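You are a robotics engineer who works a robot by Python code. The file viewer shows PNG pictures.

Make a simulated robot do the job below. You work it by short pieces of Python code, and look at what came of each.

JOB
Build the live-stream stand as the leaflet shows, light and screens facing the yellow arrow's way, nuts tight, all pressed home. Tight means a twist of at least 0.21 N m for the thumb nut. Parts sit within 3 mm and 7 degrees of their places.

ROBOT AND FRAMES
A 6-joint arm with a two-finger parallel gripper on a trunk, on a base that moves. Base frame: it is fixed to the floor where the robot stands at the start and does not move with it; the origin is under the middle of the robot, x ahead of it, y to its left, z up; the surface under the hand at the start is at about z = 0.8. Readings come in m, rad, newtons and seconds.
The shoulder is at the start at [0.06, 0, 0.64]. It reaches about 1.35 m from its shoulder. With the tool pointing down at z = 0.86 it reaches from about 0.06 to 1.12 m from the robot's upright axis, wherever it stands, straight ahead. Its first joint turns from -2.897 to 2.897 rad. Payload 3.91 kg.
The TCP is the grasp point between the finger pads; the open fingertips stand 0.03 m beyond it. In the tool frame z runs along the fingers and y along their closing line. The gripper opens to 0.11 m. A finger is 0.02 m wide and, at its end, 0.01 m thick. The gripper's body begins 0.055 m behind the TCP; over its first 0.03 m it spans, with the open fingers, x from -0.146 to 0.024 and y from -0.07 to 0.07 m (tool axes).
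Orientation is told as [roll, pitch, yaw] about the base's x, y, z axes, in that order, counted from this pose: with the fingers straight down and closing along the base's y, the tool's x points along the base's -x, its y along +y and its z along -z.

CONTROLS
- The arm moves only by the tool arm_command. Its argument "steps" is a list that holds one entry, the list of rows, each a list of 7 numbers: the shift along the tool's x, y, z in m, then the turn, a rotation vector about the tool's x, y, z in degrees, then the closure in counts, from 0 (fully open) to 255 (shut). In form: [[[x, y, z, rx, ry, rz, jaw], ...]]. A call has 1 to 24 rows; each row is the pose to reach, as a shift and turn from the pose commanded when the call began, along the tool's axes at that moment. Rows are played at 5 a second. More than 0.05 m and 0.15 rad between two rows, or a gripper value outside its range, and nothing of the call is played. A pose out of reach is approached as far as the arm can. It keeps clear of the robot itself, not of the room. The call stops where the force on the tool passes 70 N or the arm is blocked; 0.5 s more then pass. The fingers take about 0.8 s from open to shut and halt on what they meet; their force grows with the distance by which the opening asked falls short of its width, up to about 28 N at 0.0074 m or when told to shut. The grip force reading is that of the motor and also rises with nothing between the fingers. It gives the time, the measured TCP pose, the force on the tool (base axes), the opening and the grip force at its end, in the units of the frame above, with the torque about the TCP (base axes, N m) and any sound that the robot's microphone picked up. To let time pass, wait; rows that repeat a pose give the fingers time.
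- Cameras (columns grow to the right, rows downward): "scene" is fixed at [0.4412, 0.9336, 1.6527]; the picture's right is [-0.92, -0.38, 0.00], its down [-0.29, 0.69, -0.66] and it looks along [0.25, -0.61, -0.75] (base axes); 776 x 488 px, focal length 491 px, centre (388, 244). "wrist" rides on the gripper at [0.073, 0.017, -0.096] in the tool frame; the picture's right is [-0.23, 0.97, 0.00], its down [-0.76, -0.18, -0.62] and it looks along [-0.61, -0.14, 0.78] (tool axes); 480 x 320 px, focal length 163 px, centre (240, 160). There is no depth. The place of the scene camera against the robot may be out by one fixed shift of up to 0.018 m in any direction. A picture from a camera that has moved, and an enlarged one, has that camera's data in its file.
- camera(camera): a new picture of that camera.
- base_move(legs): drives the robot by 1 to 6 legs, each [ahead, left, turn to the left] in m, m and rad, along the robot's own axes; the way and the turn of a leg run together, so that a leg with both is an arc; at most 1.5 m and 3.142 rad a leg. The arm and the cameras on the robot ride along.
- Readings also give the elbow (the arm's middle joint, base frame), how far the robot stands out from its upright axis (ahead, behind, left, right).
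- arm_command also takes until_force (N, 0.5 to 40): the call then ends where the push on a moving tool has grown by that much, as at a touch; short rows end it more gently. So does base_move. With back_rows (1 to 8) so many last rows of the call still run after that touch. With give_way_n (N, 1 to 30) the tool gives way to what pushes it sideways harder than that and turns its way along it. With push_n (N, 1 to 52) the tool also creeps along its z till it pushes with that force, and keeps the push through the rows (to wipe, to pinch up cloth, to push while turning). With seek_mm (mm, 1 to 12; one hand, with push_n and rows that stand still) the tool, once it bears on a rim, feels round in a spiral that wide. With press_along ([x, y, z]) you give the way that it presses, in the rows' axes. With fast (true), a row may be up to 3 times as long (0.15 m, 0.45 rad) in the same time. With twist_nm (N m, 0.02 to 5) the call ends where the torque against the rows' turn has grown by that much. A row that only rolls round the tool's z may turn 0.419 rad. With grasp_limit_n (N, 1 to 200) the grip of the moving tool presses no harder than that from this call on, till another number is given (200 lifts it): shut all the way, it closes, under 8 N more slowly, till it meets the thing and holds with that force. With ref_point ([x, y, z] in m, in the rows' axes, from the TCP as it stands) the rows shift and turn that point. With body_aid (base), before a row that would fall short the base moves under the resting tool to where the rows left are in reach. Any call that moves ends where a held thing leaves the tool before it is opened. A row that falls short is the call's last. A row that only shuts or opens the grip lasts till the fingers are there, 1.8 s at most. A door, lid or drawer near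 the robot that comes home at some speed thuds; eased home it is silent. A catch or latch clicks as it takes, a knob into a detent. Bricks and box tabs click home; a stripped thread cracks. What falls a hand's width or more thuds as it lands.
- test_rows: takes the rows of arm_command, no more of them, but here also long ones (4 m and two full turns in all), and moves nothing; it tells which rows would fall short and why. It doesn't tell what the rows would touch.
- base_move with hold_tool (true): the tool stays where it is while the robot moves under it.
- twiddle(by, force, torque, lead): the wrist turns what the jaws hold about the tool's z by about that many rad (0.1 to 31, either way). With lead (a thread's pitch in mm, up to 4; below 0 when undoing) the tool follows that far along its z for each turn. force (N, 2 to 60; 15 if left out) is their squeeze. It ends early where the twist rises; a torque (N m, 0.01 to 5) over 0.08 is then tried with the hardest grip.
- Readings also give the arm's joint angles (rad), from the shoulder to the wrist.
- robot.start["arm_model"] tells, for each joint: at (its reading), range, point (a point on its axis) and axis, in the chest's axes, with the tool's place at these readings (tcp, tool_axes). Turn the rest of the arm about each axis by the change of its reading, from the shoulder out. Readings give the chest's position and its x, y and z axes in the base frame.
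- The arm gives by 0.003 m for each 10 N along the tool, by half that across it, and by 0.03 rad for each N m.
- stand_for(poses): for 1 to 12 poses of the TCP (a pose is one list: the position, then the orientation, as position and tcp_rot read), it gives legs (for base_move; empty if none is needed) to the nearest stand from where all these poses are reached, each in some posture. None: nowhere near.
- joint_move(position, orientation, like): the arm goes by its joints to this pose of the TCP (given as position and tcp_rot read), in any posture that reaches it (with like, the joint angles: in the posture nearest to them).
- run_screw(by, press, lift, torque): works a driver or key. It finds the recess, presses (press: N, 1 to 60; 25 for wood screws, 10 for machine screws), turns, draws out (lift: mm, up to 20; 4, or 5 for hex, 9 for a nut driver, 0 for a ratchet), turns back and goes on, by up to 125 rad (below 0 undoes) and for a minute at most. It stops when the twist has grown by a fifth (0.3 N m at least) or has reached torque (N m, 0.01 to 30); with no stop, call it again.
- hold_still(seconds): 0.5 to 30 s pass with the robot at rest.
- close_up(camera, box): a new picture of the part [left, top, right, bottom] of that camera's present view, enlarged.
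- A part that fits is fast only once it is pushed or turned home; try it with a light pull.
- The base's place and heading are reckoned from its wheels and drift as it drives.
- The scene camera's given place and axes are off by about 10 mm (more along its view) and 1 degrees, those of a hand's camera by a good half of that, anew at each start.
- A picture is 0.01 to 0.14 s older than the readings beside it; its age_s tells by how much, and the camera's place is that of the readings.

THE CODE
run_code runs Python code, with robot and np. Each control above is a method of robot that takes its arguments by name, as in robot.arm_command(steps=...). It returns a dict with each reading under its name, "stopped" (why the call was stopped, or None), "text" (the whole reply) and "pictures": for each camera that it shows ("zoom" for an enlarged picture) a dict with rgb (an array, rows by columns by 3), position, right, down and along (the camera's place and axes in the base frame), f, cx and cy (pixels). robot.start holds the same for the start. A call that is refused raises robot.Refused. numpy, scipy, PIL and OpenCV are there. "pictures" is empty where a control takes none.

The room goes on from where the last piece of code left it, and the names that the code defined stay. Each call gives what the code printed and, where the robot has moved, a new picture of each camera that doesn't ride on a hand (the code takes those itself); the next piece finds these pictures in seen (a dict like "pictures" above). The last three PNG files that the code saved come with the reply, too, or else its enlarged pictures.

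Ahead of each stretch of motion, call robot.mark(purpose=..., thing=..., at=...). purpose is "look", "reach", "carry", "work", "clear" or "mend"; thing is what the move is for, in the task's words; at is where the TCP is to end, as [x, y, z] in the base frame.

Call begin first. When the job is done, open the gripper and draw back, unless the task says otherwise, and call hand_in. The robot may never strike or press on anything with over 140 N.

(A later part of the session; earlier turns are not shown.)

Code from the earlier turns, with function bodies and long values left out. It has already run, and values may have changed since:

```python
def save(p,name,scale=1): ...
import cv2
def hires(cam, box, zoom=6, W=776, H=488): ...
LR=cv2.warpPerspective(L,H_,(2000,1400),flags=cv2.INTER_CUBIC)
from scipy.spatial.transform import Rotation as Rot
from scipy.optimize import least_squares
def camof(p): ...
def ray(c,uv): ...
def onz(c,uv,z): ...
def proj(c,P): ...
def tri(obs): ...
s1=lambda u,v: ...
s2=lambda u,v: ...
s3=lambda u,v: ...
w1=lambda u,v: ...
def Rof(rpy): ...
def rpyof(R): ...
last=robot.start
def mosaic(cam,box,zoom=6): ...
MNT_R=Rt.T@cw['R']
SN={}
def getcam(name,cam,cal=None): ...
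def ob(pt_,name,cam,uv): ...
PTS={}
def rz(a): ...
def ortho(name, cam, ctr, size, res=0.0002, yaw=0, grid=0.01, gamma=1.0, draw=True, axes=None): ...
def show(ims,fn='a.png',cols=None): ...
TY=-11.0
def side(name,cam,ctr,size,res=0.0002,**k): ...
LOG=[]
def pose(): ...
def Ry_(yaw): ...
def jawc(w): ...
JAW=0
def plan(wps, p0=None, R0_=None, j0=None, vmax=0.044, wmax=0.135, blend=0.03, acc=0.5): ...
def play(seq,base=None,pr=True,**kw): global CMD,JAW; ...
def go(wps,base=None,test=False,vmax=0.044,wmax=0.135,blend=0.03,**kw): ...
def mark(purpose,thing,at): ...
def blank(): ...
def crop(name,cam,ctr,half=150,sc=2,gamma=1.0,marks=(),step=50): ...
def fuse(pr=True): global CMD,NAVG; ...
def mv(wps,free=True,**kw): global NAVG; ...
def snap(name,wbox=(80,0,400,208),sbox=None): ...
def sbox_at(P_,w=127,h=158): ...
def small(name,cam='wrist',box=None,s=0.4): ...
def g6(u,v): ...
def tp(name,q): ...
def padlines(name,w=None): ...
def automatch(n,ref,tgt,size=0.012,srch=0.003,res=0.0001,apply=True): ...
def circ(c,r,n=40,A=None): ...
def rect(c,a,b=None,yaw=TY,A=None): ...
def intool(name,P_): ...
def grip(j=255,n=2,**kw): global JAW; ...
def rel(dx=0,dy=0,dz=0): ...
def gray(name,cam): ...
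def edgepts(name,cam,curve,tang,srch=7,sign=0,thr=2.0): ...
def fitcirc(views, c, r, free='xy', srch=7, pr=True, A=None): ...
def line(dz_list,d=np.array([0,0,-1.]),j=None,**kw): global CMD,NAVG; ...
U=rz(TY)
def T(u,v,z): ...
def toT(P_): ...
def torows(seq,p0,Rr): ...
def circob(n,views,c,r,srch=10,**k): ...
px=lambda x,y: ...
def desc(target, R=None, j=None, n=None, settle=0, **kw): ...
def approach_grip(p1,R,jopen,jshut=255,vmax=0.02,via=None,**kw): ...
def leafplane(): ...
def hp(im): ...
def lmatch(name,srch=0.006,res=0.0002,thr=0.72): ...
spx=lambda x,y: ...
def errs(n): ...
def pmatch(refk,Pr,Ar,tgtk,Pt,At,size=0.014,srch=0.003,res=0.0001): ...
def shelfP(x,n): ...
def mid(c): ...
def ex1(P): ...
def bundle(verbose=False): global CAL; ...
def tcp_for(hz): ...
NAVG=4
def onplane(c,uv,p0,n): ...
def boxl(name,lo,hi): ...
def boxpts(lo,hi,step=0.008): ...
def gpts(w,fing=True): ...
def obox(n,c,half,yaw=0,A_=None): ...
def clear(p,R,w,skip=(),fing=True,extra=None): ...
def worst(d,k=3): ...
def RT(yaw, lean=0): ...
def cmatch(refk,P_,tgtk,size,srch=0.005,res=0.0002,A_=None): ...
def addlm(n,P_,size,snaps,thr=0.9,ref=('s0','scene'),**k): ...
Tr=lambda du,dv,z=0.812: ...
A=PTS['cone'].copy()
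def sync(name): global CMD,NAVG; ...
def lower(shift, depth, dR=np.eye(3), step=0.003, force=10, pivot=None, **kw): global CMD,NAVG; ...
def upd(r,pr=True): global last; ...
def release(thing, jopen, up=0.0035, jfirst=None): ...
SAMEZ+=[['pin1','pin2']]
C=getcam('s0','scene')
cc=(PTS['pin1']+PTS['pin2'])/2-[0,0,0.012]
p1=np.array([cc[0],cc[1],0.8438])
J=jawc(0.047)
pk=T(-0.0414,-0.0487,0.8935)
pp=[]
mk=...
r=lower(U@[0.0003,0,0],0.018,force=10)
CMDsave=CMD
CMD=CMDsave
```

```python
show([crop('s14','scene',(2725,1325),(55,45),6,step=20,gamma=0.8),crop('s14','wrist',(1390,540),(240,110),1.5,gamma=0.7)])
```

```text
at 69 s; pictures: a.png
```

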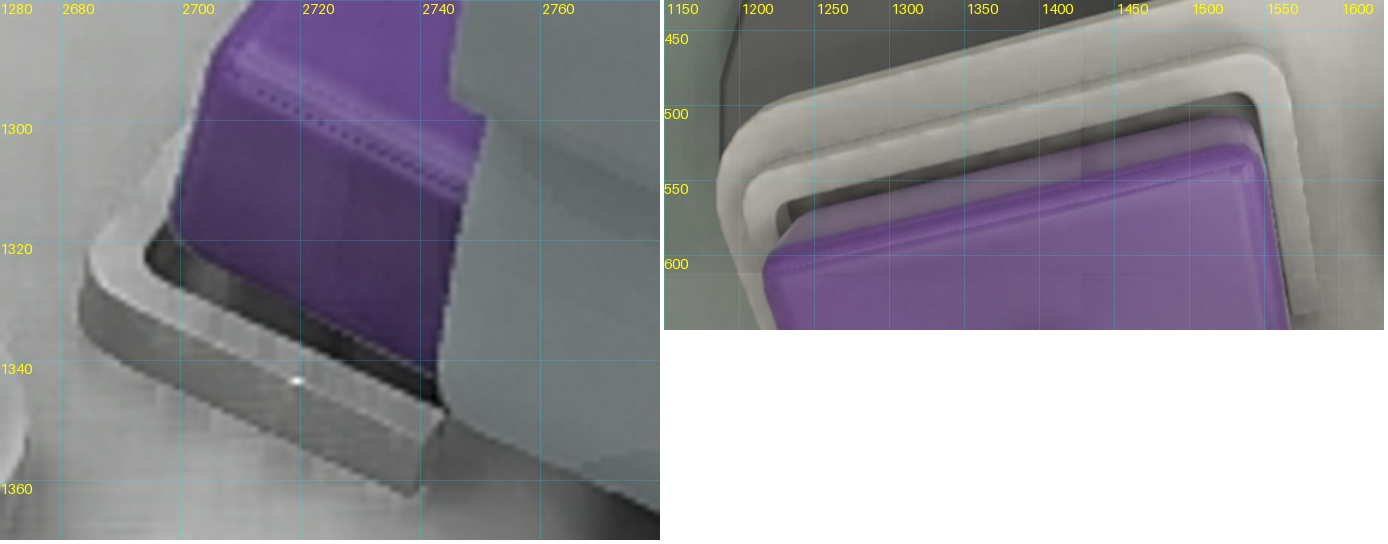

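```python
mark('mend','sound card',CMD[0]+U@[-0.002,0,0.003])
b=CMD
seq=[(b[0]+U@np.array(d)/1000,b[1],255) for d in ([-1,0,3],[-2.6,0,3.5],[-2.8,0,2],[-2.4,0,0],[-2,0,-1],[-2,0,-1],[-2,0,-1])]
r=play(seq,base=b)
CMDsave=CMD;CMD=(np.array([CMD[0][0],CMD[0][1],r['position'][2]]),CMD[1])
snap('s15',wbox=(160,0,320,160),sbox=sbox_at(pk,127,79));CMD=CMDsave
show([crop('s15','wrist',pk+[0,0,0.015],(260,300),0.7),crop('s15','scene',pk+[0,0,0.01],(140,110),2)])
```

```text
t 70.4 p [0.5467, 0.2138, 0.9331] rpy [  0.1  -0.1 -11.1] F [1.3, 0.1, 2.3] T [0.11, 0.06, 0.03] w 0.0429 28.0 | None ['mean force: [1.78, 0.25, 3.23]']
cam-cmd mm [-0.5 -1.3 -1.6] mrad [ 5.1  0.3 -1.8]
at 70 s; pictures: scene, a.png
```

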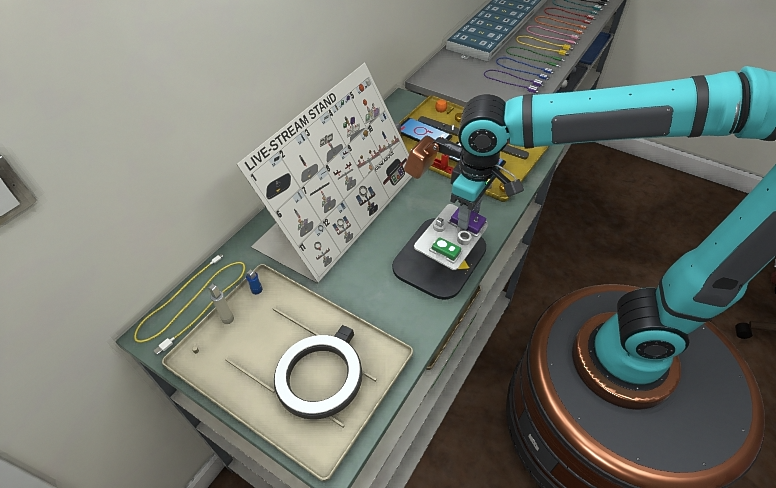

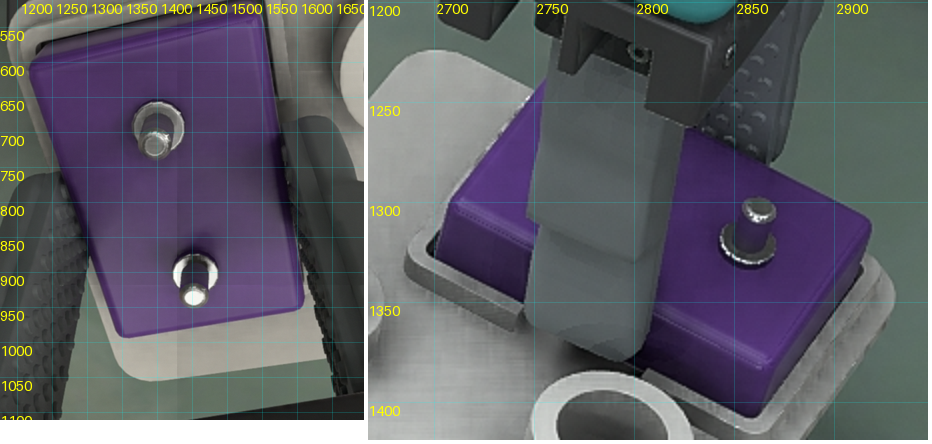

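```python
r=line([0.002,0.004,0.004,0.004])
print(CMD[0])
gm=T(0.272,-0.286,0.865);Rm=RT(-135,-25)
for dz in (0,0.03,0.06): print(worst(clear(gm-Rm[:,2]*0.02+[0,0,dz],Rm,0.04)))
pre=gm-Rm[:,2]*0.075
print(worst(clear(pre,Rm,0.04)),pre)
def pathclear(wps,w,skip=(),extra=None,**k):
    seq=plan(wps,*CMD,**k);d={}
    for i,(p,R,j) in enumerate(seq):
        for n,v in clear(p,R,w,skip,extra=extra).items():
            if v<d.get(n,(9,))[0]: d[n]=(v,i)
    print(len(seq),[(n,round(v[0]*1000),v[1]) for n,v in sorted(d.items(),key=lambda t:t[1][0])[:4]])
wm=[(CMD[0]+[0,0,0.06],None,jawc(0.048)),(T(0.17,-0.33,0.97),RT(-115,-15),jawc(0.04)),(pre,Rm)]
pathclear(wm,0.048);mv(wm,test=True);blank()
```

```text
t 71.3 p [0.5476, 0.2122, 0.9305] rpy [  0.7  -0.2 -11.1] F [1.2, 0.2, 12.4] T [0.24, -0.12, 0.05] w 0.0429 27.7 | None ['mean force: [0.6, -0.48, 10.17]']
[0.5472 0.2133 0.9256]
[('leaflet', 28), ('hold2', 37), ('phoneB', 40)]
[('leaflet', 29), ('hold2', 55), ('hold1', 62)]
[('leaflet', 32), ('hold1', 80), ('hold2', 81)]
[('leaflet', 49), ('hold1', 63), ('hold2', 64)] [ 0.7849 -0.0973  0.933 ]
21 [('leaflet', 46, 20), ('hold1', 59, 19), ('hold2', 64, 20), ('phoneB', 88, 20)]
21 rows; every row is in reach
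at 71 s; pictures: scene, a.png
```

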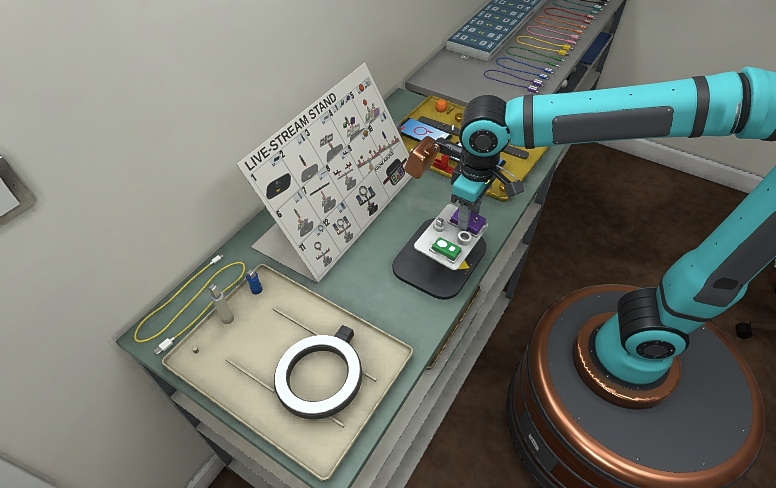

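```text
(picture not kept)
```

```python
release('sound card',jawc(0.049),up=0.007)
mark('reach','microphone',gm-Rm[:,2]*0.02)
wm=[(CMD[0]+[0,0,0.06],None,jawc(0.049)),(T(0.17,-0.33,0.97),RT(-115,-15),jawc(0.04)),(pre,Rm)]
mv(wm)
snap('s16',wbox=(80,0,400,160),sbox=(385,85,512,290))
mk=[rect(T(-0.0414,-0.0487,0.898),0.0655,0.0457),rect(T(-0.0414,0.0477,0.898),0.0535,0.0337),circ(T(-0.0576,0,0.908),0.0095),T(-0.0574,-0.0487,0.921),T(-0.0254,-0.0487,0.921),circ(A,0.0198)]
show([crop('s16','wrist',gm,(700,420),0.6,step=100,marks=[gm]),crop('s16','scene',T(-0.03,0,0.895),(250,220),1.4,marks=mk)])
```

```text
t 77.7 p [0.7839, -0.0966, 0.9326] rpy [  -0.1   24.6 -146. ] F [0.1, -0.4, -0.1] T [-0.03, 0.01, 0.02] w 0.0411 0.0 | None []
read-cmd mm [-1.   0.7 -0.4] mrad [-2.6  7.1  0. ]
cam-cmd mm [-1.3  1.2  0.7] mrad [-1.7  4.8 -2.6]
at 78 s; pictures: scene, a.png
```

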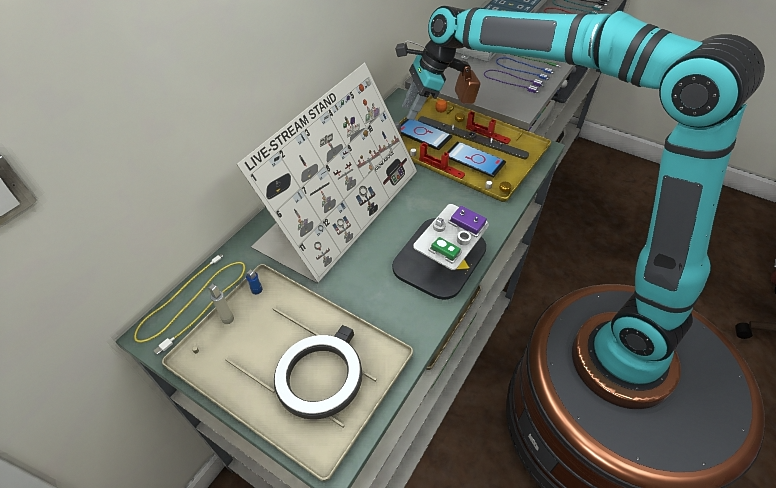

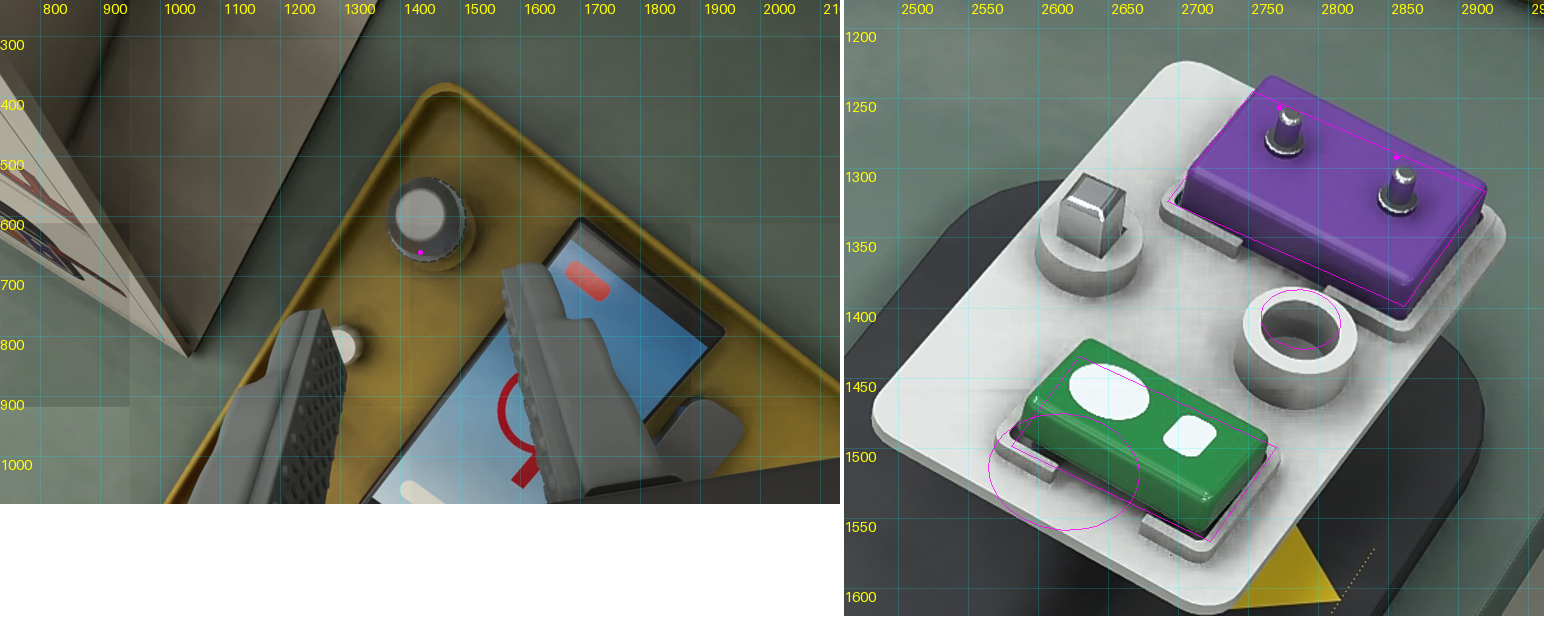

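```python
ctr=proj(C,T(-0.03,0,0.895))
a=crop('s9','scene',ctr,(250,220),1.5,step=1000);b=crop('s16','scene',ctr,(250,220),1.5,step=1000)
ga,gb=[cv2.cvtColor(x,cv2.COLOR_RGB2GRAY) for x in (a,b)]
show([np.dstack([ga,gb,gb]),a])
```

```text
at 78 s; pictures: a.png
```

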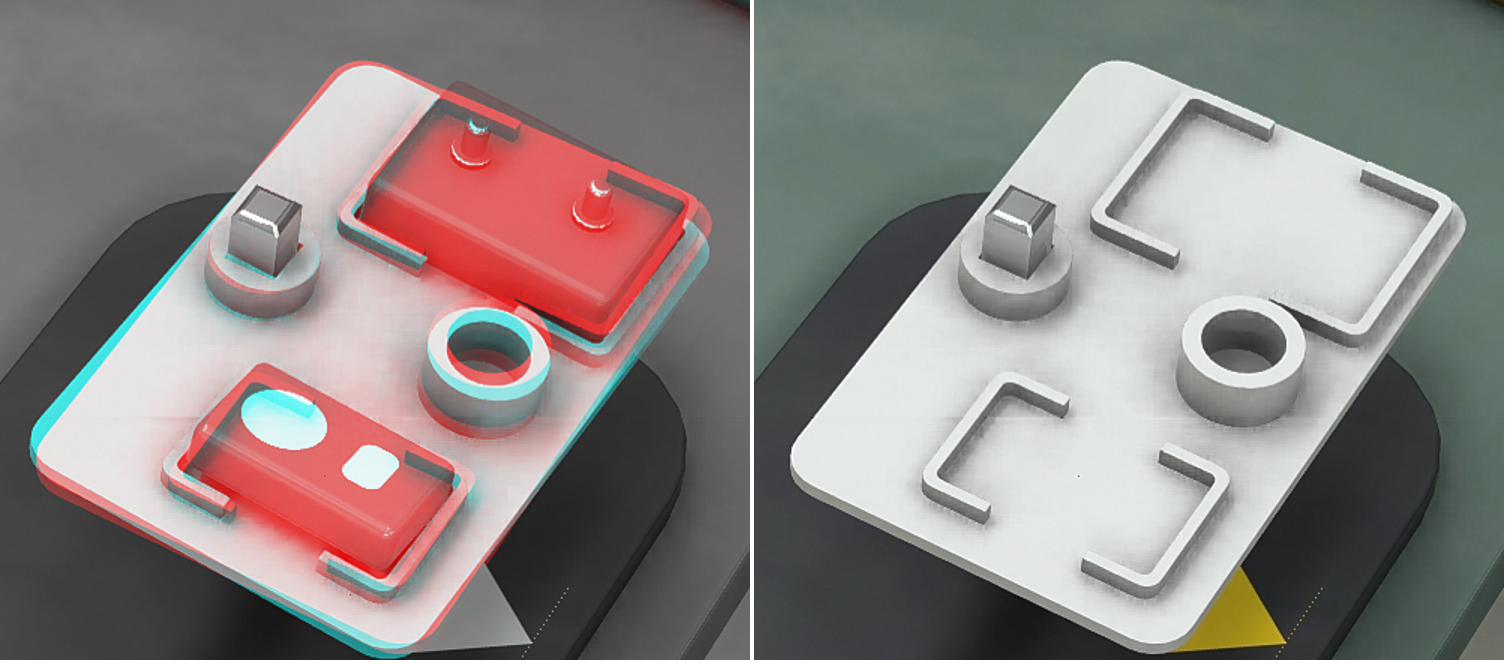

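```python
print([ (l['t'],[x for x in l['text'].split('\n') if 'heard' in x]) for l in LOG if 'heard' in l['text']])
def shift(a,b,uv,h=14,s=20):
    u,v=int(uv[0]),int(uv[1])
    A_=SN[a]['scene'][v-h:v+h,u-h:u+h];B=SN[b]['scene'][v-h-s:v+h+s,u-h-s:u+h+s]
    if (B.max(2)==0).mean()>0.3: return None
    f=lambda x:cv2.resize(cv2.cvtColor(x,cv2.COLOR_RGB2GRAY),None,fx=3,fy=3,interpolation=cv2.INTER_CUBIC).astype('f4')
    m=cv2.matchTemplate(f(B),f(A_),cv2.TM_CCOEFF_NORMED);_,mx,_,(i,j)=cv2.minMaxLoc(m)
    return (round(i/3-s,1),round(j/3-s,1),round(mx,2))
for nm,P_,h in (('sock',T(-0.0576,0,0.908),30),('cardFR',T(-0.08,-0.072,0.894),16),('remFL',T(-0.069,0.066,0.896),14),('RL',T(0.014,0.075,0.893),16),('stud',T(0,0,0.918),20)):
    print(nm,[(s,shift('s9',s,proj(C,P_),h)) for s in ('s10','s11','s13','s14','s15','s16')])
blank()
```

```text
[(16.6, ['heard: snap']), (38.5, ['heard: snap'])]
sock [('s10', (20.0, -20.0, 0.36)), ('s11', (11.3, 12.3, 0.42)), ('s13', (0.7, 6.7, 0.9)), ('s14', (2.7, 1.7, 0.83)), ('s15', (1.7, 8.3, 0.87)), ('s16', (-0.7, 8.3, 0.93))]
cardFR [('s10', (0.0, 0.0, 0.97)), ('s11', (1.0, -2.0, 0.95)), ('s13', (0.0, -1.0, 0.87)), ('s14', (-5.7, 11.3, 0.74)), ('s15', (-3.3, 16.3, 0.7)), ('s16', (-0.7, 17.7, 0.78))]
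remFL [('s10', (0.0, 0.3, 0.85)), ('s11', (-1.7, 15.0, 0.66)), ('s13', None), ('s14', None), ('s15', None), ('s16', (-6.7, 3.3, 0.81))]
RL [('s10', (-13.3, 12.0, 0.57)), ('s11', (20.0, -8.0, 0.61)), ('s13', (0.3, 4.7, 0.99)), ('s14', (4.0, -11.0, 0.99)), ('s15', (0.3, -10.0, 0.99)), ('s16', (-4.0, -11.0, 0.99))]
stud [('s10', (12.7, -10.7, 0.4)), ('s11', (-0.7, 20.0, 0.35)), ('s13', (0.0, 0.3, 0.8)), ('s14', (-0.3, 0.0, 0.83)), ('s15', (0.0, 0.3, 0.83)), ('s16', (0.0, 0.0, 0.99))]
at 78 s; pictures: a.png
```

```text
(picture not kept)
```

```python
SN['s16']['cmd']=(CMD[0]+[-0.0007,0.0006,0],Rot.from_rotvec([-0.0015,0.004,-0.001]).as_matrix()@CMD[1]);SN['s16']['pt'],SN['s16']['Rt']=SN['s16']['cmd']
Trs=lambda du,dv,z: onz(C,proj(C,T(0.1+du/1000,-0.39+dv/1000,0.812)),z)
addlm('redB',Trs(195,44,0.8188),0.014,['s16','s1'],thr=0.8,srch=0.008)
addlm('tagB',Trs(121,18,0.8188),0.018,['s16','s1','s9'],thr=0.85,srch=0.008)
addlm('barB',Trs(88,52,0.8188),0.014,['s16','s1','s9'],thr=0.85,srch=0.008)
SAMEZ+=[['redB','tagB','barB','red']]
W=getcam('s16','wrist')
circob('mic',[('s16','wrist',-180,180)],onz(W,(1433,598),0.875),0.0065,srch=5)
circob('mic',[('s0','scene',-60,200)],onz(C,(2383,740),0.875),0.0068,srch=3)
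bundle();C=getcam('s0','scene')
for n in ('mic','redB','tagB','barB'):
    if n in PTS: print(n,toT(PTS[n]),errs(n))
m=PTS['mic']
show([ortho('s16','wrist',m,(0.05,0.05),res=0.000125,yaw=TY,grid=0.005),side('s0','scene',m-[0,0,0.015],(0.04,0.06),res=0.00015,grid=0.005),cv2.resize(LR[290:430,1330:1420],None,fx=3,fy=3,interpolation=cv2.INTER_CUBIC)])
```

```text
redB s16 0.86|redB s1 0.17|tagB s16 0.95|tagB s1 0.3|tagB s9 0.0|barB s16 0.98|barB s1 0.55|barB s9 0.0|circle [ 0.8194 -0.0761  0.875 ] r 0.0067 med res 0.36 n 92
circle [ 0.8186 -0.0771  0.875 ] r 0.0071 med res 0.23 n 67
cal [-0.0025 -0.0028  0.0027  0.0202  0.0003 -0.0163 -0.0054 -0.0023 -0.0003 -0.0043 -0.0075 -0.0074]
s0 [-0.2 -0.1  0.2  0.5 -1.4 -2. ]; s1 [ 0.3  0.1 -0.2  0.7 -0.4 -1.5]; s12 [ 0.1 -0.1 -0.2 -0.   0.1 -0.1]; s16 [-0.8  0.   0.6 -0.   0.7  1.3]; s2 [-0.8 -0.7 -0.6 -0.4 -0.2  0.5]; s3 [ 0.4  0.1 -0.3  0.  -0.  -0. ]; s4 [ 0.2  0.4  0.4  0.1 -0.4  0.4]; s5 [ 0.   0.4 -0.2  0.2 -0.1  0.1]; s6 [-0.4  0.3 -0.2  0.   0.   0.1]; s7 [ 1.6 -0.4  1.3  0.8 -0.1  1.3]; s9 [-0.2 -0.  -0.4  0.4  0.  -0.3]
bad {'ribL': [3.5, 1.0], 'redB': [3.8, 0.6]}
mic [ 0.2785 -0.2811  0.8759] [0.0, 0.1]
redB [ 0.2912 -0.3412  0.8183] [3.8, 0.6]
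tagB [ 0.2175 -0.364   0.8185] [0.5, 0.2]
barB [ 0.1848 -0.3299  0.8185] [1.1, 0.5]
at 78 s; pictures: a.png
```

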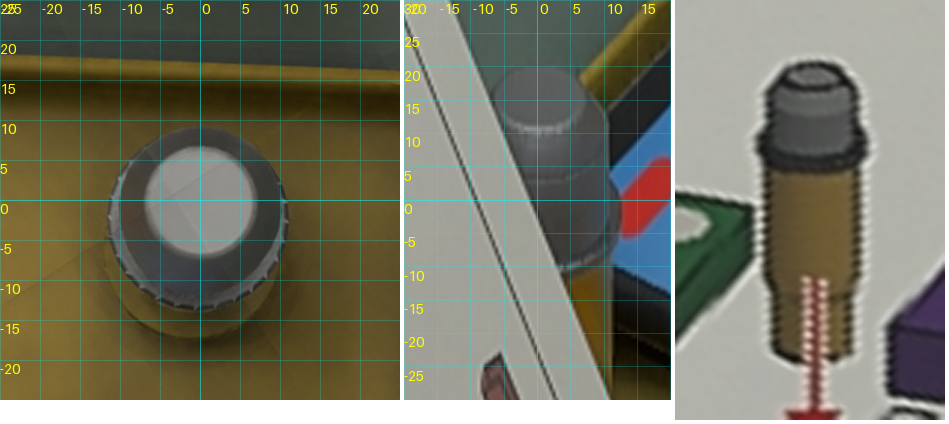

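```python
O=PTS['cone']*[1,1,0];A=PTS['cone'].copy()
HUB=T(0,0,0.897)
SHF=[('sock',T(-0.0576,0,0.908),30),('cardFR',T(-0.08,-0.072,0.894),16),('remFL',T(-0.069,0.066,0.896),14),('RL',T(0.014,0.075,0.893),16),('RR',T(0.013,-0.075,0.894),14),('FL',T(-0.08,0.075,0.893),16)]
def shelffit(s):
    o=[(P_,shift('s9',s,proj(C,P_),h,24)) for n,P_,h in SHF];print([x[1] for x in o]);o=[(P_,d) for P_,d in o if d and d[2]>0.7]
    f=lambda x,P_:HUB+U@x[3:]+Rot.from_rotvec(U@x[:3]).apply(P_-HUB)
    r=least_squares(lambda x:np.concatenate([proj(C,f(x,P_))-proj(C,P_)-d[:2] for P_,d in o]+[x[3:5]/0.0003]),np.zeros(6),loss='soft_l1')
    print('tilt about u,v,z',np.round(np.degrees(r.x[:3]),2),'shift',np.round(r.x[3:]*1000,1),np.round(r.fun,1))
    return (lambda P_:f(r.x,P_)),Rot.from_rotvec(U@r.x[:3]).as_matrix()
shf,Rsh=shelffit('s16')
sync('s16')
q_x=np.array([-0.004,0,0.03]);cross=m-[0,0,0.012]
p1=cross-Rm@q_x;J=jawc(0.034)
print(worst(clear(p1,Rm,0.034)))
approach_grip(p1,Rm,J,via=p1-Rm[:,2]*0.03,vmax=0.015)
assert 0.016<last['gripper_width']<0.022
q_top=Rm.T@(m-p1);q_ax=Rm.T@np.array([0,0,-1.]);q_bot=q_top+q_ax*0.072
skb=shf(T(-0.0576,0,0.894));axs=Rsh[:,2]
R2=Rsh@RT(0,-25)
def micpose(hh): return skb+axs*hh-R2@q_bot
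mark('carry','microphone',micpose(0))
w=[(p1+[0,0,0.05],None),(p1+U@[-0.07,-0.02,0.115],None),(T(-0.03,-0.10,1.04),R2),(micpose(0.045),R2),(micpose(0.021),R2)]
pathclear(w,0.02);mv(w)
snap('s17',wbox=(80,0,400,160),sbox=sbox_at(T(-0.03,0,0.91),127,158))
def cyl(name,qc,qa,r):
    a=SN[name]['Rt']@qa;e=np.cross(a,[1,0,0]);e/=np.linalg.norm(e)
    return circ(tp(name,qc),r,A=np.array([e,np.cross(a,e),a]).T)
mk=[cyl('s17',q_top,q_ax,0.007),cyl('s17',q_bot,q_ax,0.009),circ(skb+axs*0.014,0.0095,A=Rsh),shf(rect(T(-0.0414,0.0477,0.898),0.0535,0.0337)),rect(T(0,0,0.918),0.009)]
show([crop('s17','wrist',(1500,640),(420,300),1,marks=mk),crop('s17','scene',skb+[0,0,0.045],(100,130),2.4,marks=mk)])
```

```text
[(-0.7, 8.3, 0.93), (-0.3, 17.3, 0.76), (-6.7, 3.3, 0.73), (-4.0, -11.0, 0.99), (2.7, 3.3, 1.0), (-8.0, 3.3, 0.98)]
tilt about u,v,z [ 1.99 -3.4  -1.25] shift [-0.   0.   0.8] [ 0.1 -0.7 -1.7  0.   0.1 -0.3  0.4  0.2  0.7  0.1 -0.4  0.5 -0.2  0.1]
[('leaflet', 24), ('hold2', 48), ('phoneB', 52)]
t 80.0 p [0.8111, -0.0804, 0.8917] rpy [   0.2   24.9 -145.9] F [-0.7, 0.0, 1.1] T [-0.01, 0.0, 0.02] w 0.0197 27.5 | None ['mean force: [0.07, -0.02, 0.4]']
26 [('leaflet', 24, 0), ('hold2', 58, 0), ('phoneB', 69, 0), ('hold1', 71, 0)]
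t 83.1 p [0.6451, 0.0367, 1.0226] rpy [  2.4  23.9 -78.6] F [0.2, 0.3, -0.9] T [-0.01, -0.01, 0.02] w 0.0197 28.0 | None []
t 86.8 p [0.546, 0.2626, 1.0001] rpy [  2.2  21.5 -11.6] F [0.7, -0.2, 0.0] T [0.01, 0.0, -0.01] w 0.0197 27.8 | None []
read-cmd mm [ 1.4  1.6 -1.5] mrad [-0.5 -2.  -4.2]
cam-cmd mm [1.4 0.5 0.1] mrad [ 3.2  1.2 -3.6]
at 87 s; pictures: scene, a.png
```

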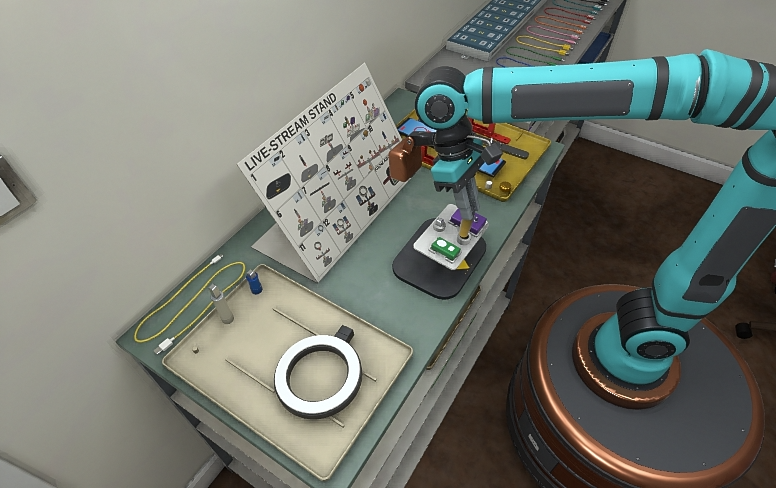

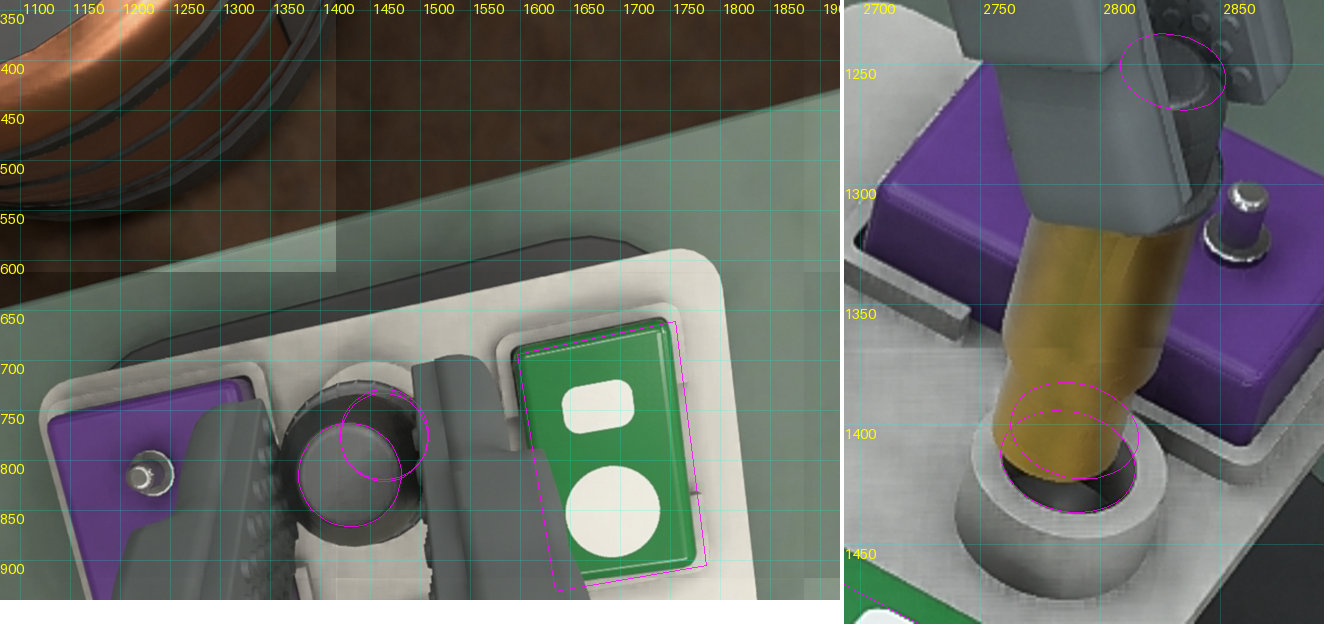

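```python
fb=tp('s17',q_bot)
c1,r1=fitcirc([('s17','scene',-85,85)],fb+[0.002,0.001,0],0.009,'xy',srch=5,A=Rsh)
c0,r0=fitcirc([('s17','scene',-85,85)],skb+axs*0.014,0.0095,'xy',srch=3,A=Rsh)
d=c1-(c0+axs*(c1[2]-c0[2]));dv=c1-C['p'];dv[2]=0;dv/=np.linalg.norm(dv);lat=np.array([-dv[1],dv[0],0]);print('scene lateral',d@lat,lat,'along',d@dv)
W=getcam('s17','wrist')
mt,_=fitcirc([('s17','wrist',-180,180)],tp('s17',q_top),0.0068,'xy',srch=4,A=Rsh);print('top',(mt-tp('s17',q_top))@U)
so,_=fitcirc([('s17','wrist',-45,45)],skb+axs*0.014,0.014,'xy',srch=8,A=Rsh);print('sock',(so-skb-axs*0.014)@U)
pin=onz(W,(1221,816),shf(T(-0.0574,-0.0487,0.9215))[2]);pins=onz(C,(2861,1305.5),pin[2]);print('pin',(pin-pins)@U)
blank()
```

```text
circle [0.5441 0.2667 0.9121] r 0.0090 med res 0.07 n 44
circle [0.5418 0.2653 0.9054] r 0.0095 med res 0.06 n 44
scene lateral 0.0029359257463041828 [0.9876 0.1568 0.    ] along -0.0010841759414849728
circle [0.5373 0.2637 0.984 ] r 0.0068 med res 0.60 n 92
top [0.0001 0.0001 0.    ]
circle [0.5406 0.2643 0.9054] r 0.0140 med res 0.75 n 22
sock [-0.0013 -0.0011  0.    ]
pin [-0.0019 -0.0016  0.    ]
at 87 s; pictures: a.png
```

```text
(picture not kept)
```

```python
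def lower(shift,depth,dR=np.eye(3),step=0.003,force=10,pivot=None,axis=np.array([0,0,1.]),**kw):
    global CMD,NAVG
    b=CMD;R1=dR@b[1];p0=b[0]+np.array(shift,float)
    if pivot is not None: p0=p0+(b[0]-pivot)@dR.T-(b[0]-pivot)
    zs=np.r_[0.0005,0.0012,np.arange(0.003,depth,step),depth,depth]
    r=play([(p0-axis*z,R1,JAW) for z in zs],base=b,until_force=force,**kw)
    s=(p0-np.array(r['position']))@axis
    if r['stopped']: CMD=(p0-axis*s,R1);NAVG=2
    print('went down %.1f mm'%(s*1000))
    return r
r=lower(U@[-0.00265,-0.0013,0],0.027,force=10,axis=axs)
blank()
```

```text
t 89.8 p [0.5447, 0.2611, 0.978] rpy [  2.1  21.8 -11.6] F [-2.1, 0.1, 3.0] T [-0.03, 0.1, 0.04] w 0.0197 27.8 | stopped in row 12: the force on the tool changed by as much as was asked; the commanded po ['heard: snap']
went down 23.5 mm
at 90 s; pictures: scene, a.png
```

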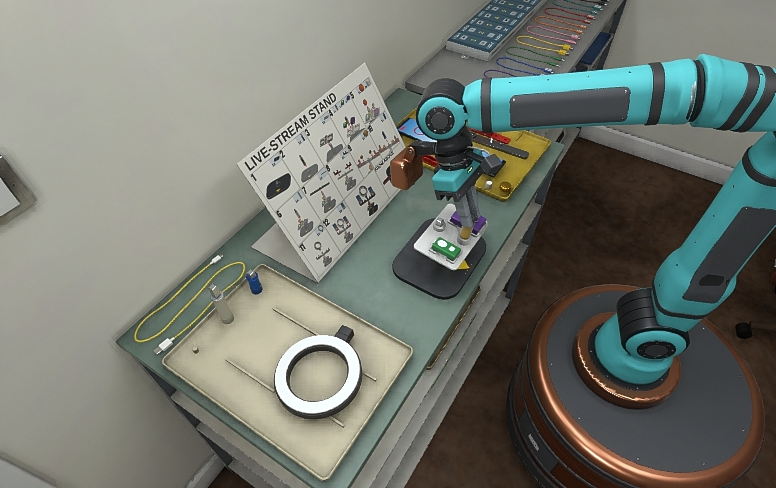

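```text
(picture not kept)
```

```python
mark('work','microphone',CMD[0]+[0,0,0.003])
b=CMD;rv=Rot.from_matrix(Rsh.T).as_rotvec();hubn=shf(HUB)
def arc(t):
    Rr=Rot.from_rotvec(rv*t).as_matrix();return (hubn+Rr@(b[0]-hubn)+t*(HUB-hubn),Rr@b[1],255)
print(arc(1)[0]-b[0])
seq=[arc(t) for t in (0.25,0.5,0.75,1,1,1,1)]
r=play(seq,base=b,until_force=6)
SN['s18']={'scene':mosaic('scene',sbox_at(T(-0.03,0,0.91),127,158))[0]}
shf2,Rsh2=shelffit('s18');blank()
```

```text
[0.0052 0.0007 0.0024]
t 91.5 p [0.5497, 0.2616, 0.9807] rpy [ -0.2  25.3 -11.5] F [-3.3, -1.1, 2.7] T [-0.04, 0.06, -0.06] w 0.0197 28.2 | None ['mean force: [-2.7, -0.75, 2.0]']
[(0.7, 2.3, 0.53), (-1.7, 1.3, 0.84), (1.3, 2.0, 0.73), (0.7, -1.7, 1.0), (-9.3, -1.3, 0.84), (1.7, 1.7, 0.98)]
tilt about u,v,z [ 0.26 -1.54  0.56] shift [0.2 0.1 0.5] [-1.   0.3  0.3 -0.5  0.2  0.5  6.6 -0.3 -0.   0.   0.6  0.3]
at 91 s; pictures: scene, a.png
```

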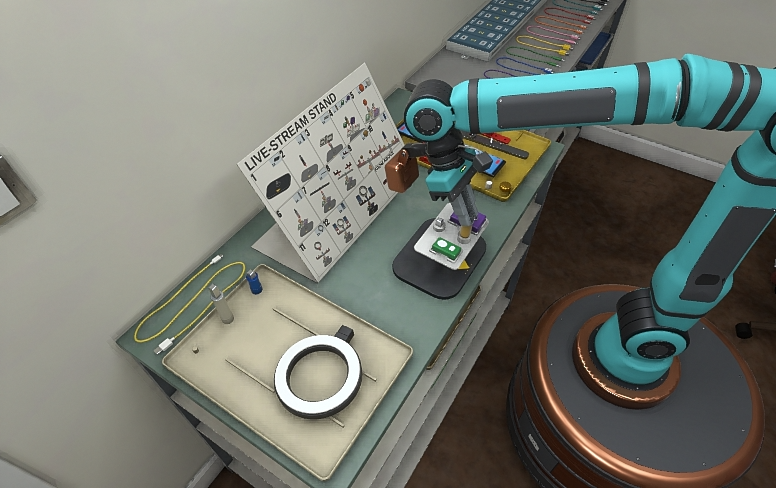

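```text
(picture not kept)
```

```python
r=line([-0.0015,-0.003,-0.0045,-0.006,-0.006,-0.006],until_force=6)
SN['s19']={'scene':mosaic('scene',sbox_at(T(-0.03,0,0.91),127,158))[0]}
shf2,Rsh2=shelffit('s19')
show([crop(s,'scene',T(-0.03,0,0.905),(150,110),2,step=1000) for s in ('s18','s19')])
```

```text
t 93.0 p [0.5501, 0.2616, 0.9826] rpy [ -0.2  25.1 -11.3] F [1.0, -0.4, -0.2] T [-0.08, -0.04, 0.03] w 0.0197 28.2 | stopped in row 5: the force on the tool changed by as much as was asked; the commanded pos []
[(1.0, -0.7, 0.53), (-0.7, -1.7, 0.81), (3.0, -1.0, 0.7), (1.7, -1.3, 1.0), (-8.0, -1.0, 0.87), (2.7, -0.7, 0.99)]
tilt about u,v,z [ 0.3  -0.59  0.65] shift [0.1 0.1 0.6] [-1.1  0.3 -0.1  0.5  5.3 -0.3  0.4 -0.4  0.4  0.2]
at 93 s; pictures: scene, a.png
```

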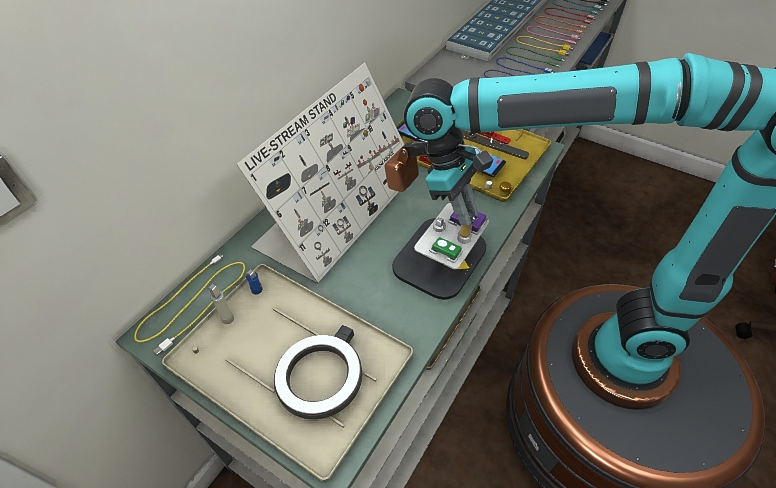

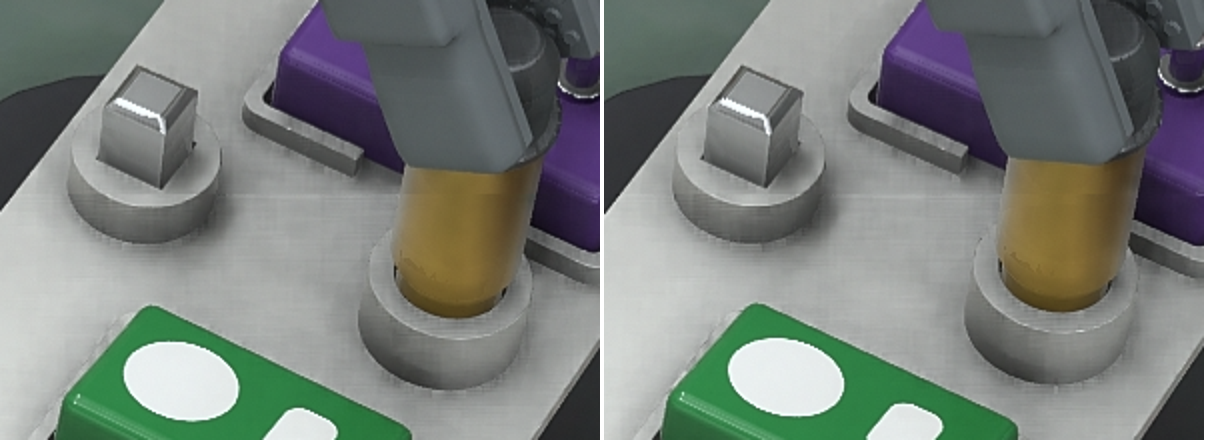

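```python
def tophit(n,picks,r,z):
    o=[]
    for k,uv,arc_ in picks:
        c_=getcam(*k);cc,rr=fitcirc([(*k,*arc_)],onz(c_,uv,z),r,'xyr',srch=4,pr=False);o.append((c_,proj(c_,cc)));print(round(rr,4),end=' ')
    P_,e=tri(o);print(n,toT(P_),e);return P_
k1=tophit('knob1',[(('s0','scene'),np.array(s1(938,882))*6,(-180,180)),(('s0','wrist'),np.array([130+549/12,120+78/12])*6,(-180,180)),(('s1','wrist'),(762,764),(-180,180))],0.0065,0.817)
k2=tri([(C,np.array(s1(264,591))*6),(getcam('s16','wrist'),(1297,818))]);print(toT(k2[0]),k2[1]);k2=k2[0]
n1=tri([(C,np.array(s1(1086,897))*6),(getcam('s9','wrist'),(1224,280)),(getcam('s0','wrist'),np.array(w1(507,214))*6)]);print(toT(n1[0]),n1[1]);n1=n1[0]
show([ortho('s9','wrist',T(-0.02,-0.27,0.8133),(0.09,0.08),res=0.0002,yaw=TY),ortho('s0','wrist',T(-0.02,-0.27,0.8133),(0.09,0.08),res=0.0002,yaw=TY),ortho('s16','wrist',T(0.21,-0.26,0.8133),(0.09,0.08),res=0.0002,yaw=TY)])
```

```text
0.0069 0.007 0.007 knob1 [-0.0044 -0.2645  0.8181] [0.     0.0001 0.    ]
[ 0.2197 -0.2737  0.8162] [0.0007 0.0007]
[-0.0433 -0.2745  0.8218] [0.0009 0.0005 0.0011]
at 93 s; pictures: a.png
```

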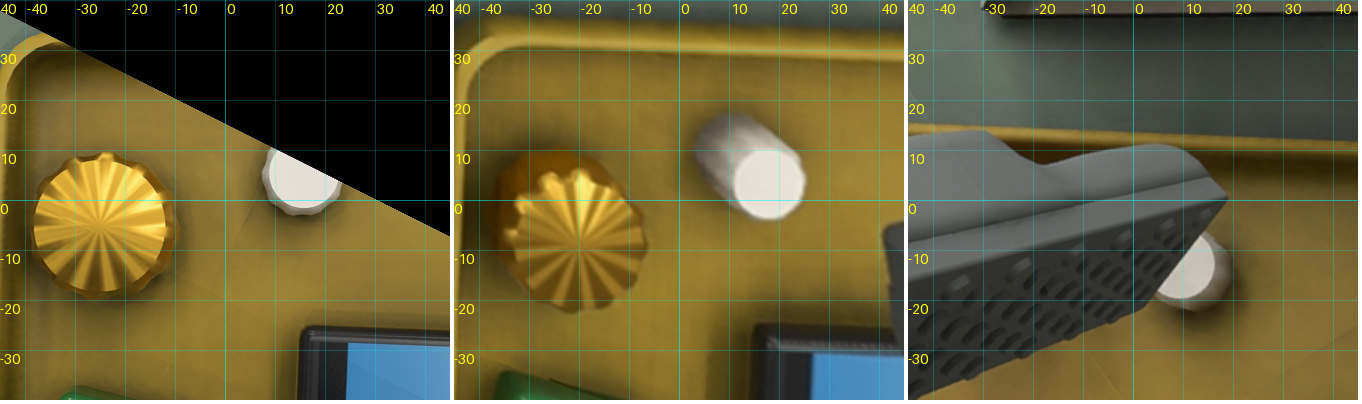

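```python
CMD=(np.array([0.5493,0.2617,0.9826]),CMD[1])
release('microphone',jawc(0.032),up=-0.001)
mark('reach','white knob',k1+[0,0,0.02])
J=jawc(0.023)
mv([(CMD[0]-CMD[1][:,2]*0.04+[0,0,0.01],None),(T(-0.02,-0.19,0.98),RT(0),J),(k1+[0,0,0.08],None),(k1+[0,0,0.047],None)])
snap('s20',wbox=(160,0,320,160),sbox=sbox_at(T(-0.03,0,0.91),127,158))
shf,Rsh=shelffit('s20')
kk,_=fitcirc([('s20','wrist',-180,180)],k1,0.007,'xy',srch=12);print(intool('s20',kk),intool('s20',k1))
show([crop('s20','wrist',k1,(300,200),1,marks=[circ(kk,0.007)]),crop('s20','scene',T(-0.03,0,0.92),(230,220),1,step=1000)])
```

```text
t 97.0 p [0.5409, -0.007, 0.8645] rpy [ -0.1   0.5 -11.2] F [-0.3, 0.2, -0.3] T [0.01, 0.02, -0.05] w 0.0235 0.0 | None []
read-cmd mm [-3.2 -1.2 -0.6] mrad [ 0.7  9.  -3. ]
cam-cmd mm [-2.  -0.6  0.5] mrad [ 2.3  7.5 -3.9]
[(2.3, 5.3, 0.52), (-3.0, 7.0, 0.8), (3.0, 4.0, 0.72), (2.0, -3.7, 1.0), (-3.3, -1.3, 0.99), (2.7, 4.0, 0.97)]
tilt about u,v,z [ 0.92 -3.32  0.75] shift [-0.1 -0.   0.7] [-1.1 -0.2 -0.2 -0.4  0.3  0.2  0.5  0.1 -0.1  0.2 -0.3 -0. ]
circle [ 0.5462 -0.0052  0.8181] r 0.0070 med res 0.71 n 92
[-0.003   0.0016  0.0468] [-0.0011  0.0006  0.0468]
at 97 s; pictures: scene, a.png
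```

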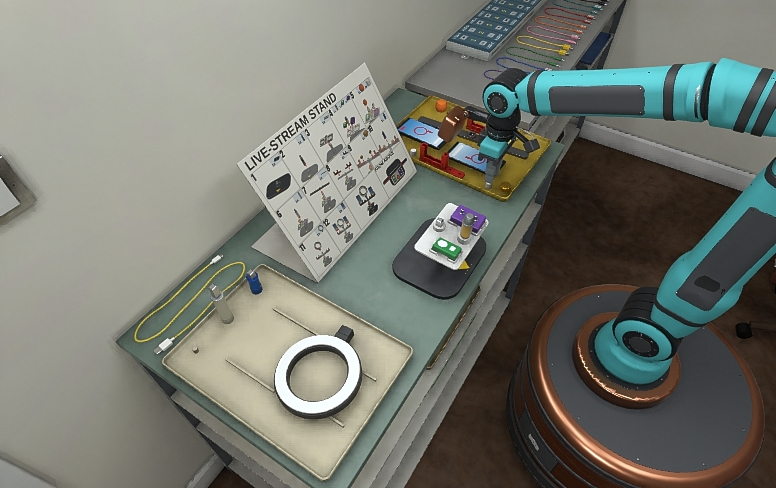

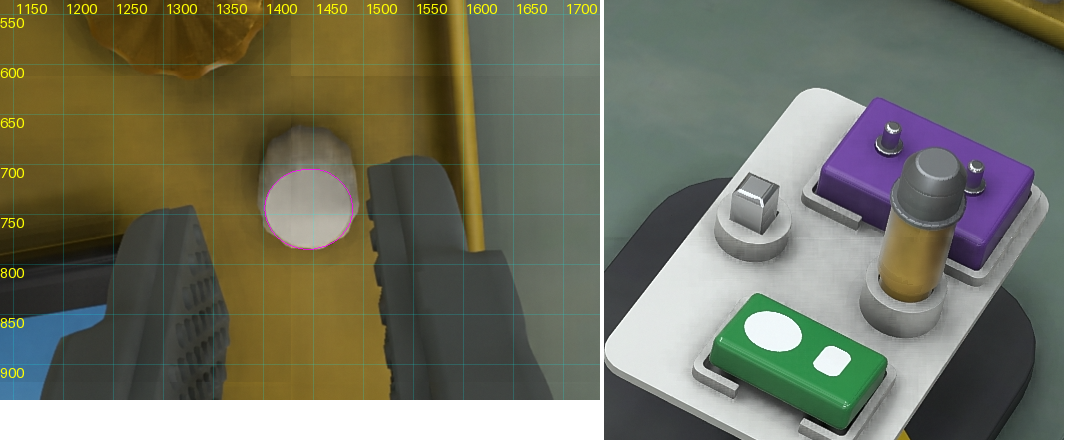

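```python
PV=[0.002**2,0.006**2]
def kal(p,R):
    global CMD
    dp=p-CMD[0];dr=Rot.from_matrix(R@CMD[1].T).as_rotvec()
    a=PV[0]/(PV[0]+0.001**2);b=PV[1]/(PV[1]+0.002**2)
    CMD=(CMD[0]+a*dp,Rot.from_rotvec(b*dr).as_matrix()@CMD[1]);PV[0]*=1-a;PV[1]*=1-b
    return np.round(dp*1000,1),np.round(dr*1000,1)
def mv(wps,**kw):
    b=CMD;r=go(wps,base=CMD,**kw)
    if r is None: return
    d=np.linalg.norm(CMD[0]-b[0]);an=Rot.from_matrix(CMD[1]@b[1].T).magnitude()
    PV[0]+=(0.004*d)**2+0.0003**2;PV[1]+=(0.003*an)**2+(0.006*d)**2
    if not r['stopped']: print('read-cmd',*kal(*pose()))
    return r
def snap(name,wbox=(80,0,400,160),sbox=None,fuse=True):
    d={}
    d['wrist'],p=mosaic('wrist',wbox)
    c=camof(p);Rc=c['R']@MNT_R.T;pc=c['p']-Rc@np.array([0.0729,0.0172,-0.096])
    if fuse: print('cam-cmd',*kal(pc,Rc));d['pt'],d['Rt']=CMD[0].copy(),CMD[1].copy()
    else:
        p_,R_=pose();d['pt']=(p_+pc)/2;d['Rt']=Rot.from_matrix([R_,Rc]).mean().as_matrix()
    d['cmd']=(d['pt'].copy(),d['Rt'].copy())
    if sbox is not None: d['scene'],_=mosaic('scene',sbox)
    d['w']=last['gripper_width'];SN[name]=d
CMD=(CMD[0]+[-0.0015,-0.0005,0],Rot.from_rotvec([0.0015,0.006,-0.0025]).as_matrix()@CMD[1]);PV=[0.0006**2,0.0012**2]
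kq=CMD[0]+CMD[1]@np.array([-0.003,0.0016,0.0468]);print(kq,k1)
p1=kq+[0,0,0.020]
approach_grip(p1,RT(0),J,via=p1+[0,0,0.015],vmax=0.015)
assert 0.012<last['gripper_width']<0.018
def pinpos(s):
    out=[]
    for u_ in (-0.0574,-0.0254):
        P0=shf(T(u_,-0.0487,0.9215));cc,_=fitcirc([(s,'scene',-100,100)],P0-Rsh[:,2]*0.010,0.0048,'xy',srch=5,A=Rsh);out.append(cc+Rsh[:,2]*0.010)
    return out
pins=pinpos('s20');print([toT(p) for p in pins]);axs=Rsh[:,2]
R2=Rsh@RT(0)
def knobpose(pin,hh): return pin+axs*(hh+0.034)
mark('carry','white knob',knobpose(pins[0],-0.01))
mv([(p1+[0,0,0.07],None),(T(-0.05,-0.13,0.995),R2),(knobpose(pins[0],0.03),R2),(knobpose(pins[0],0.006),R2)])
snap('s21',wbox=(160,0,320,160),sbox=sbox_at(pins[0],127,79))
mk=[circ(p,0.0025,A=Rsh) for p in pins]+[circ(p-axs*0.01,0.0048,A=Rsh) for p in pins]+[cyl('s21',np.array([0,0,0.02]),np.array([0,0,1.]),0.007),cyl('s21',np.array([0,0,0.034]),np.array([0,0,1.]),0.008)]
show([crop('s21','wrist',pins[0]+[0,0,0.005],(200,180),1.5,marks=mk),crop('s21','scene',pins[0]+[0,0,0.005],(100,90),3,marks=mk)])
```

```text
[ 0.5444 -0.0056  0.8181] [ 0.5441 -0.0058  0.8181]
t 98.9 p [0.5456, -0.0049, 0.8393] rpy [ -0.2  -0.1 -11.2] F [0.3, 0.1, 0.2] T [0.0, 0.02, 0.0] w 0.0151 28.0 | None ['mean force: [0.01, -0.12, 0.1]']
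circle [0.5325 0.214  0.9081] r 0.0048 med res 0.28 n 52
circle [0.5639 0.2081 0.9099] r 0.0048 med res 0.07 n 52
[array([-0.0584, -0.0512,  0.918 ]), array([-0.0265, -0.051 ,  0.9199])]
t 101.5 p [0.531, 0.2155, 0.9577] rpy [  0.7  -3.6 -10.2] F [0.0, -0.1, 0.3] T [0.02, 0.01, -0.02] w 0.0151 27.6 | None []
read-cmd [ 1.5  1.8 -0.3] [-3.4 -3.3  1.2]
cam-cmd [-0.9  1.5  0.5] [0.2 1.6 1.8]
at 101 s; pictures: scene, a.png
```

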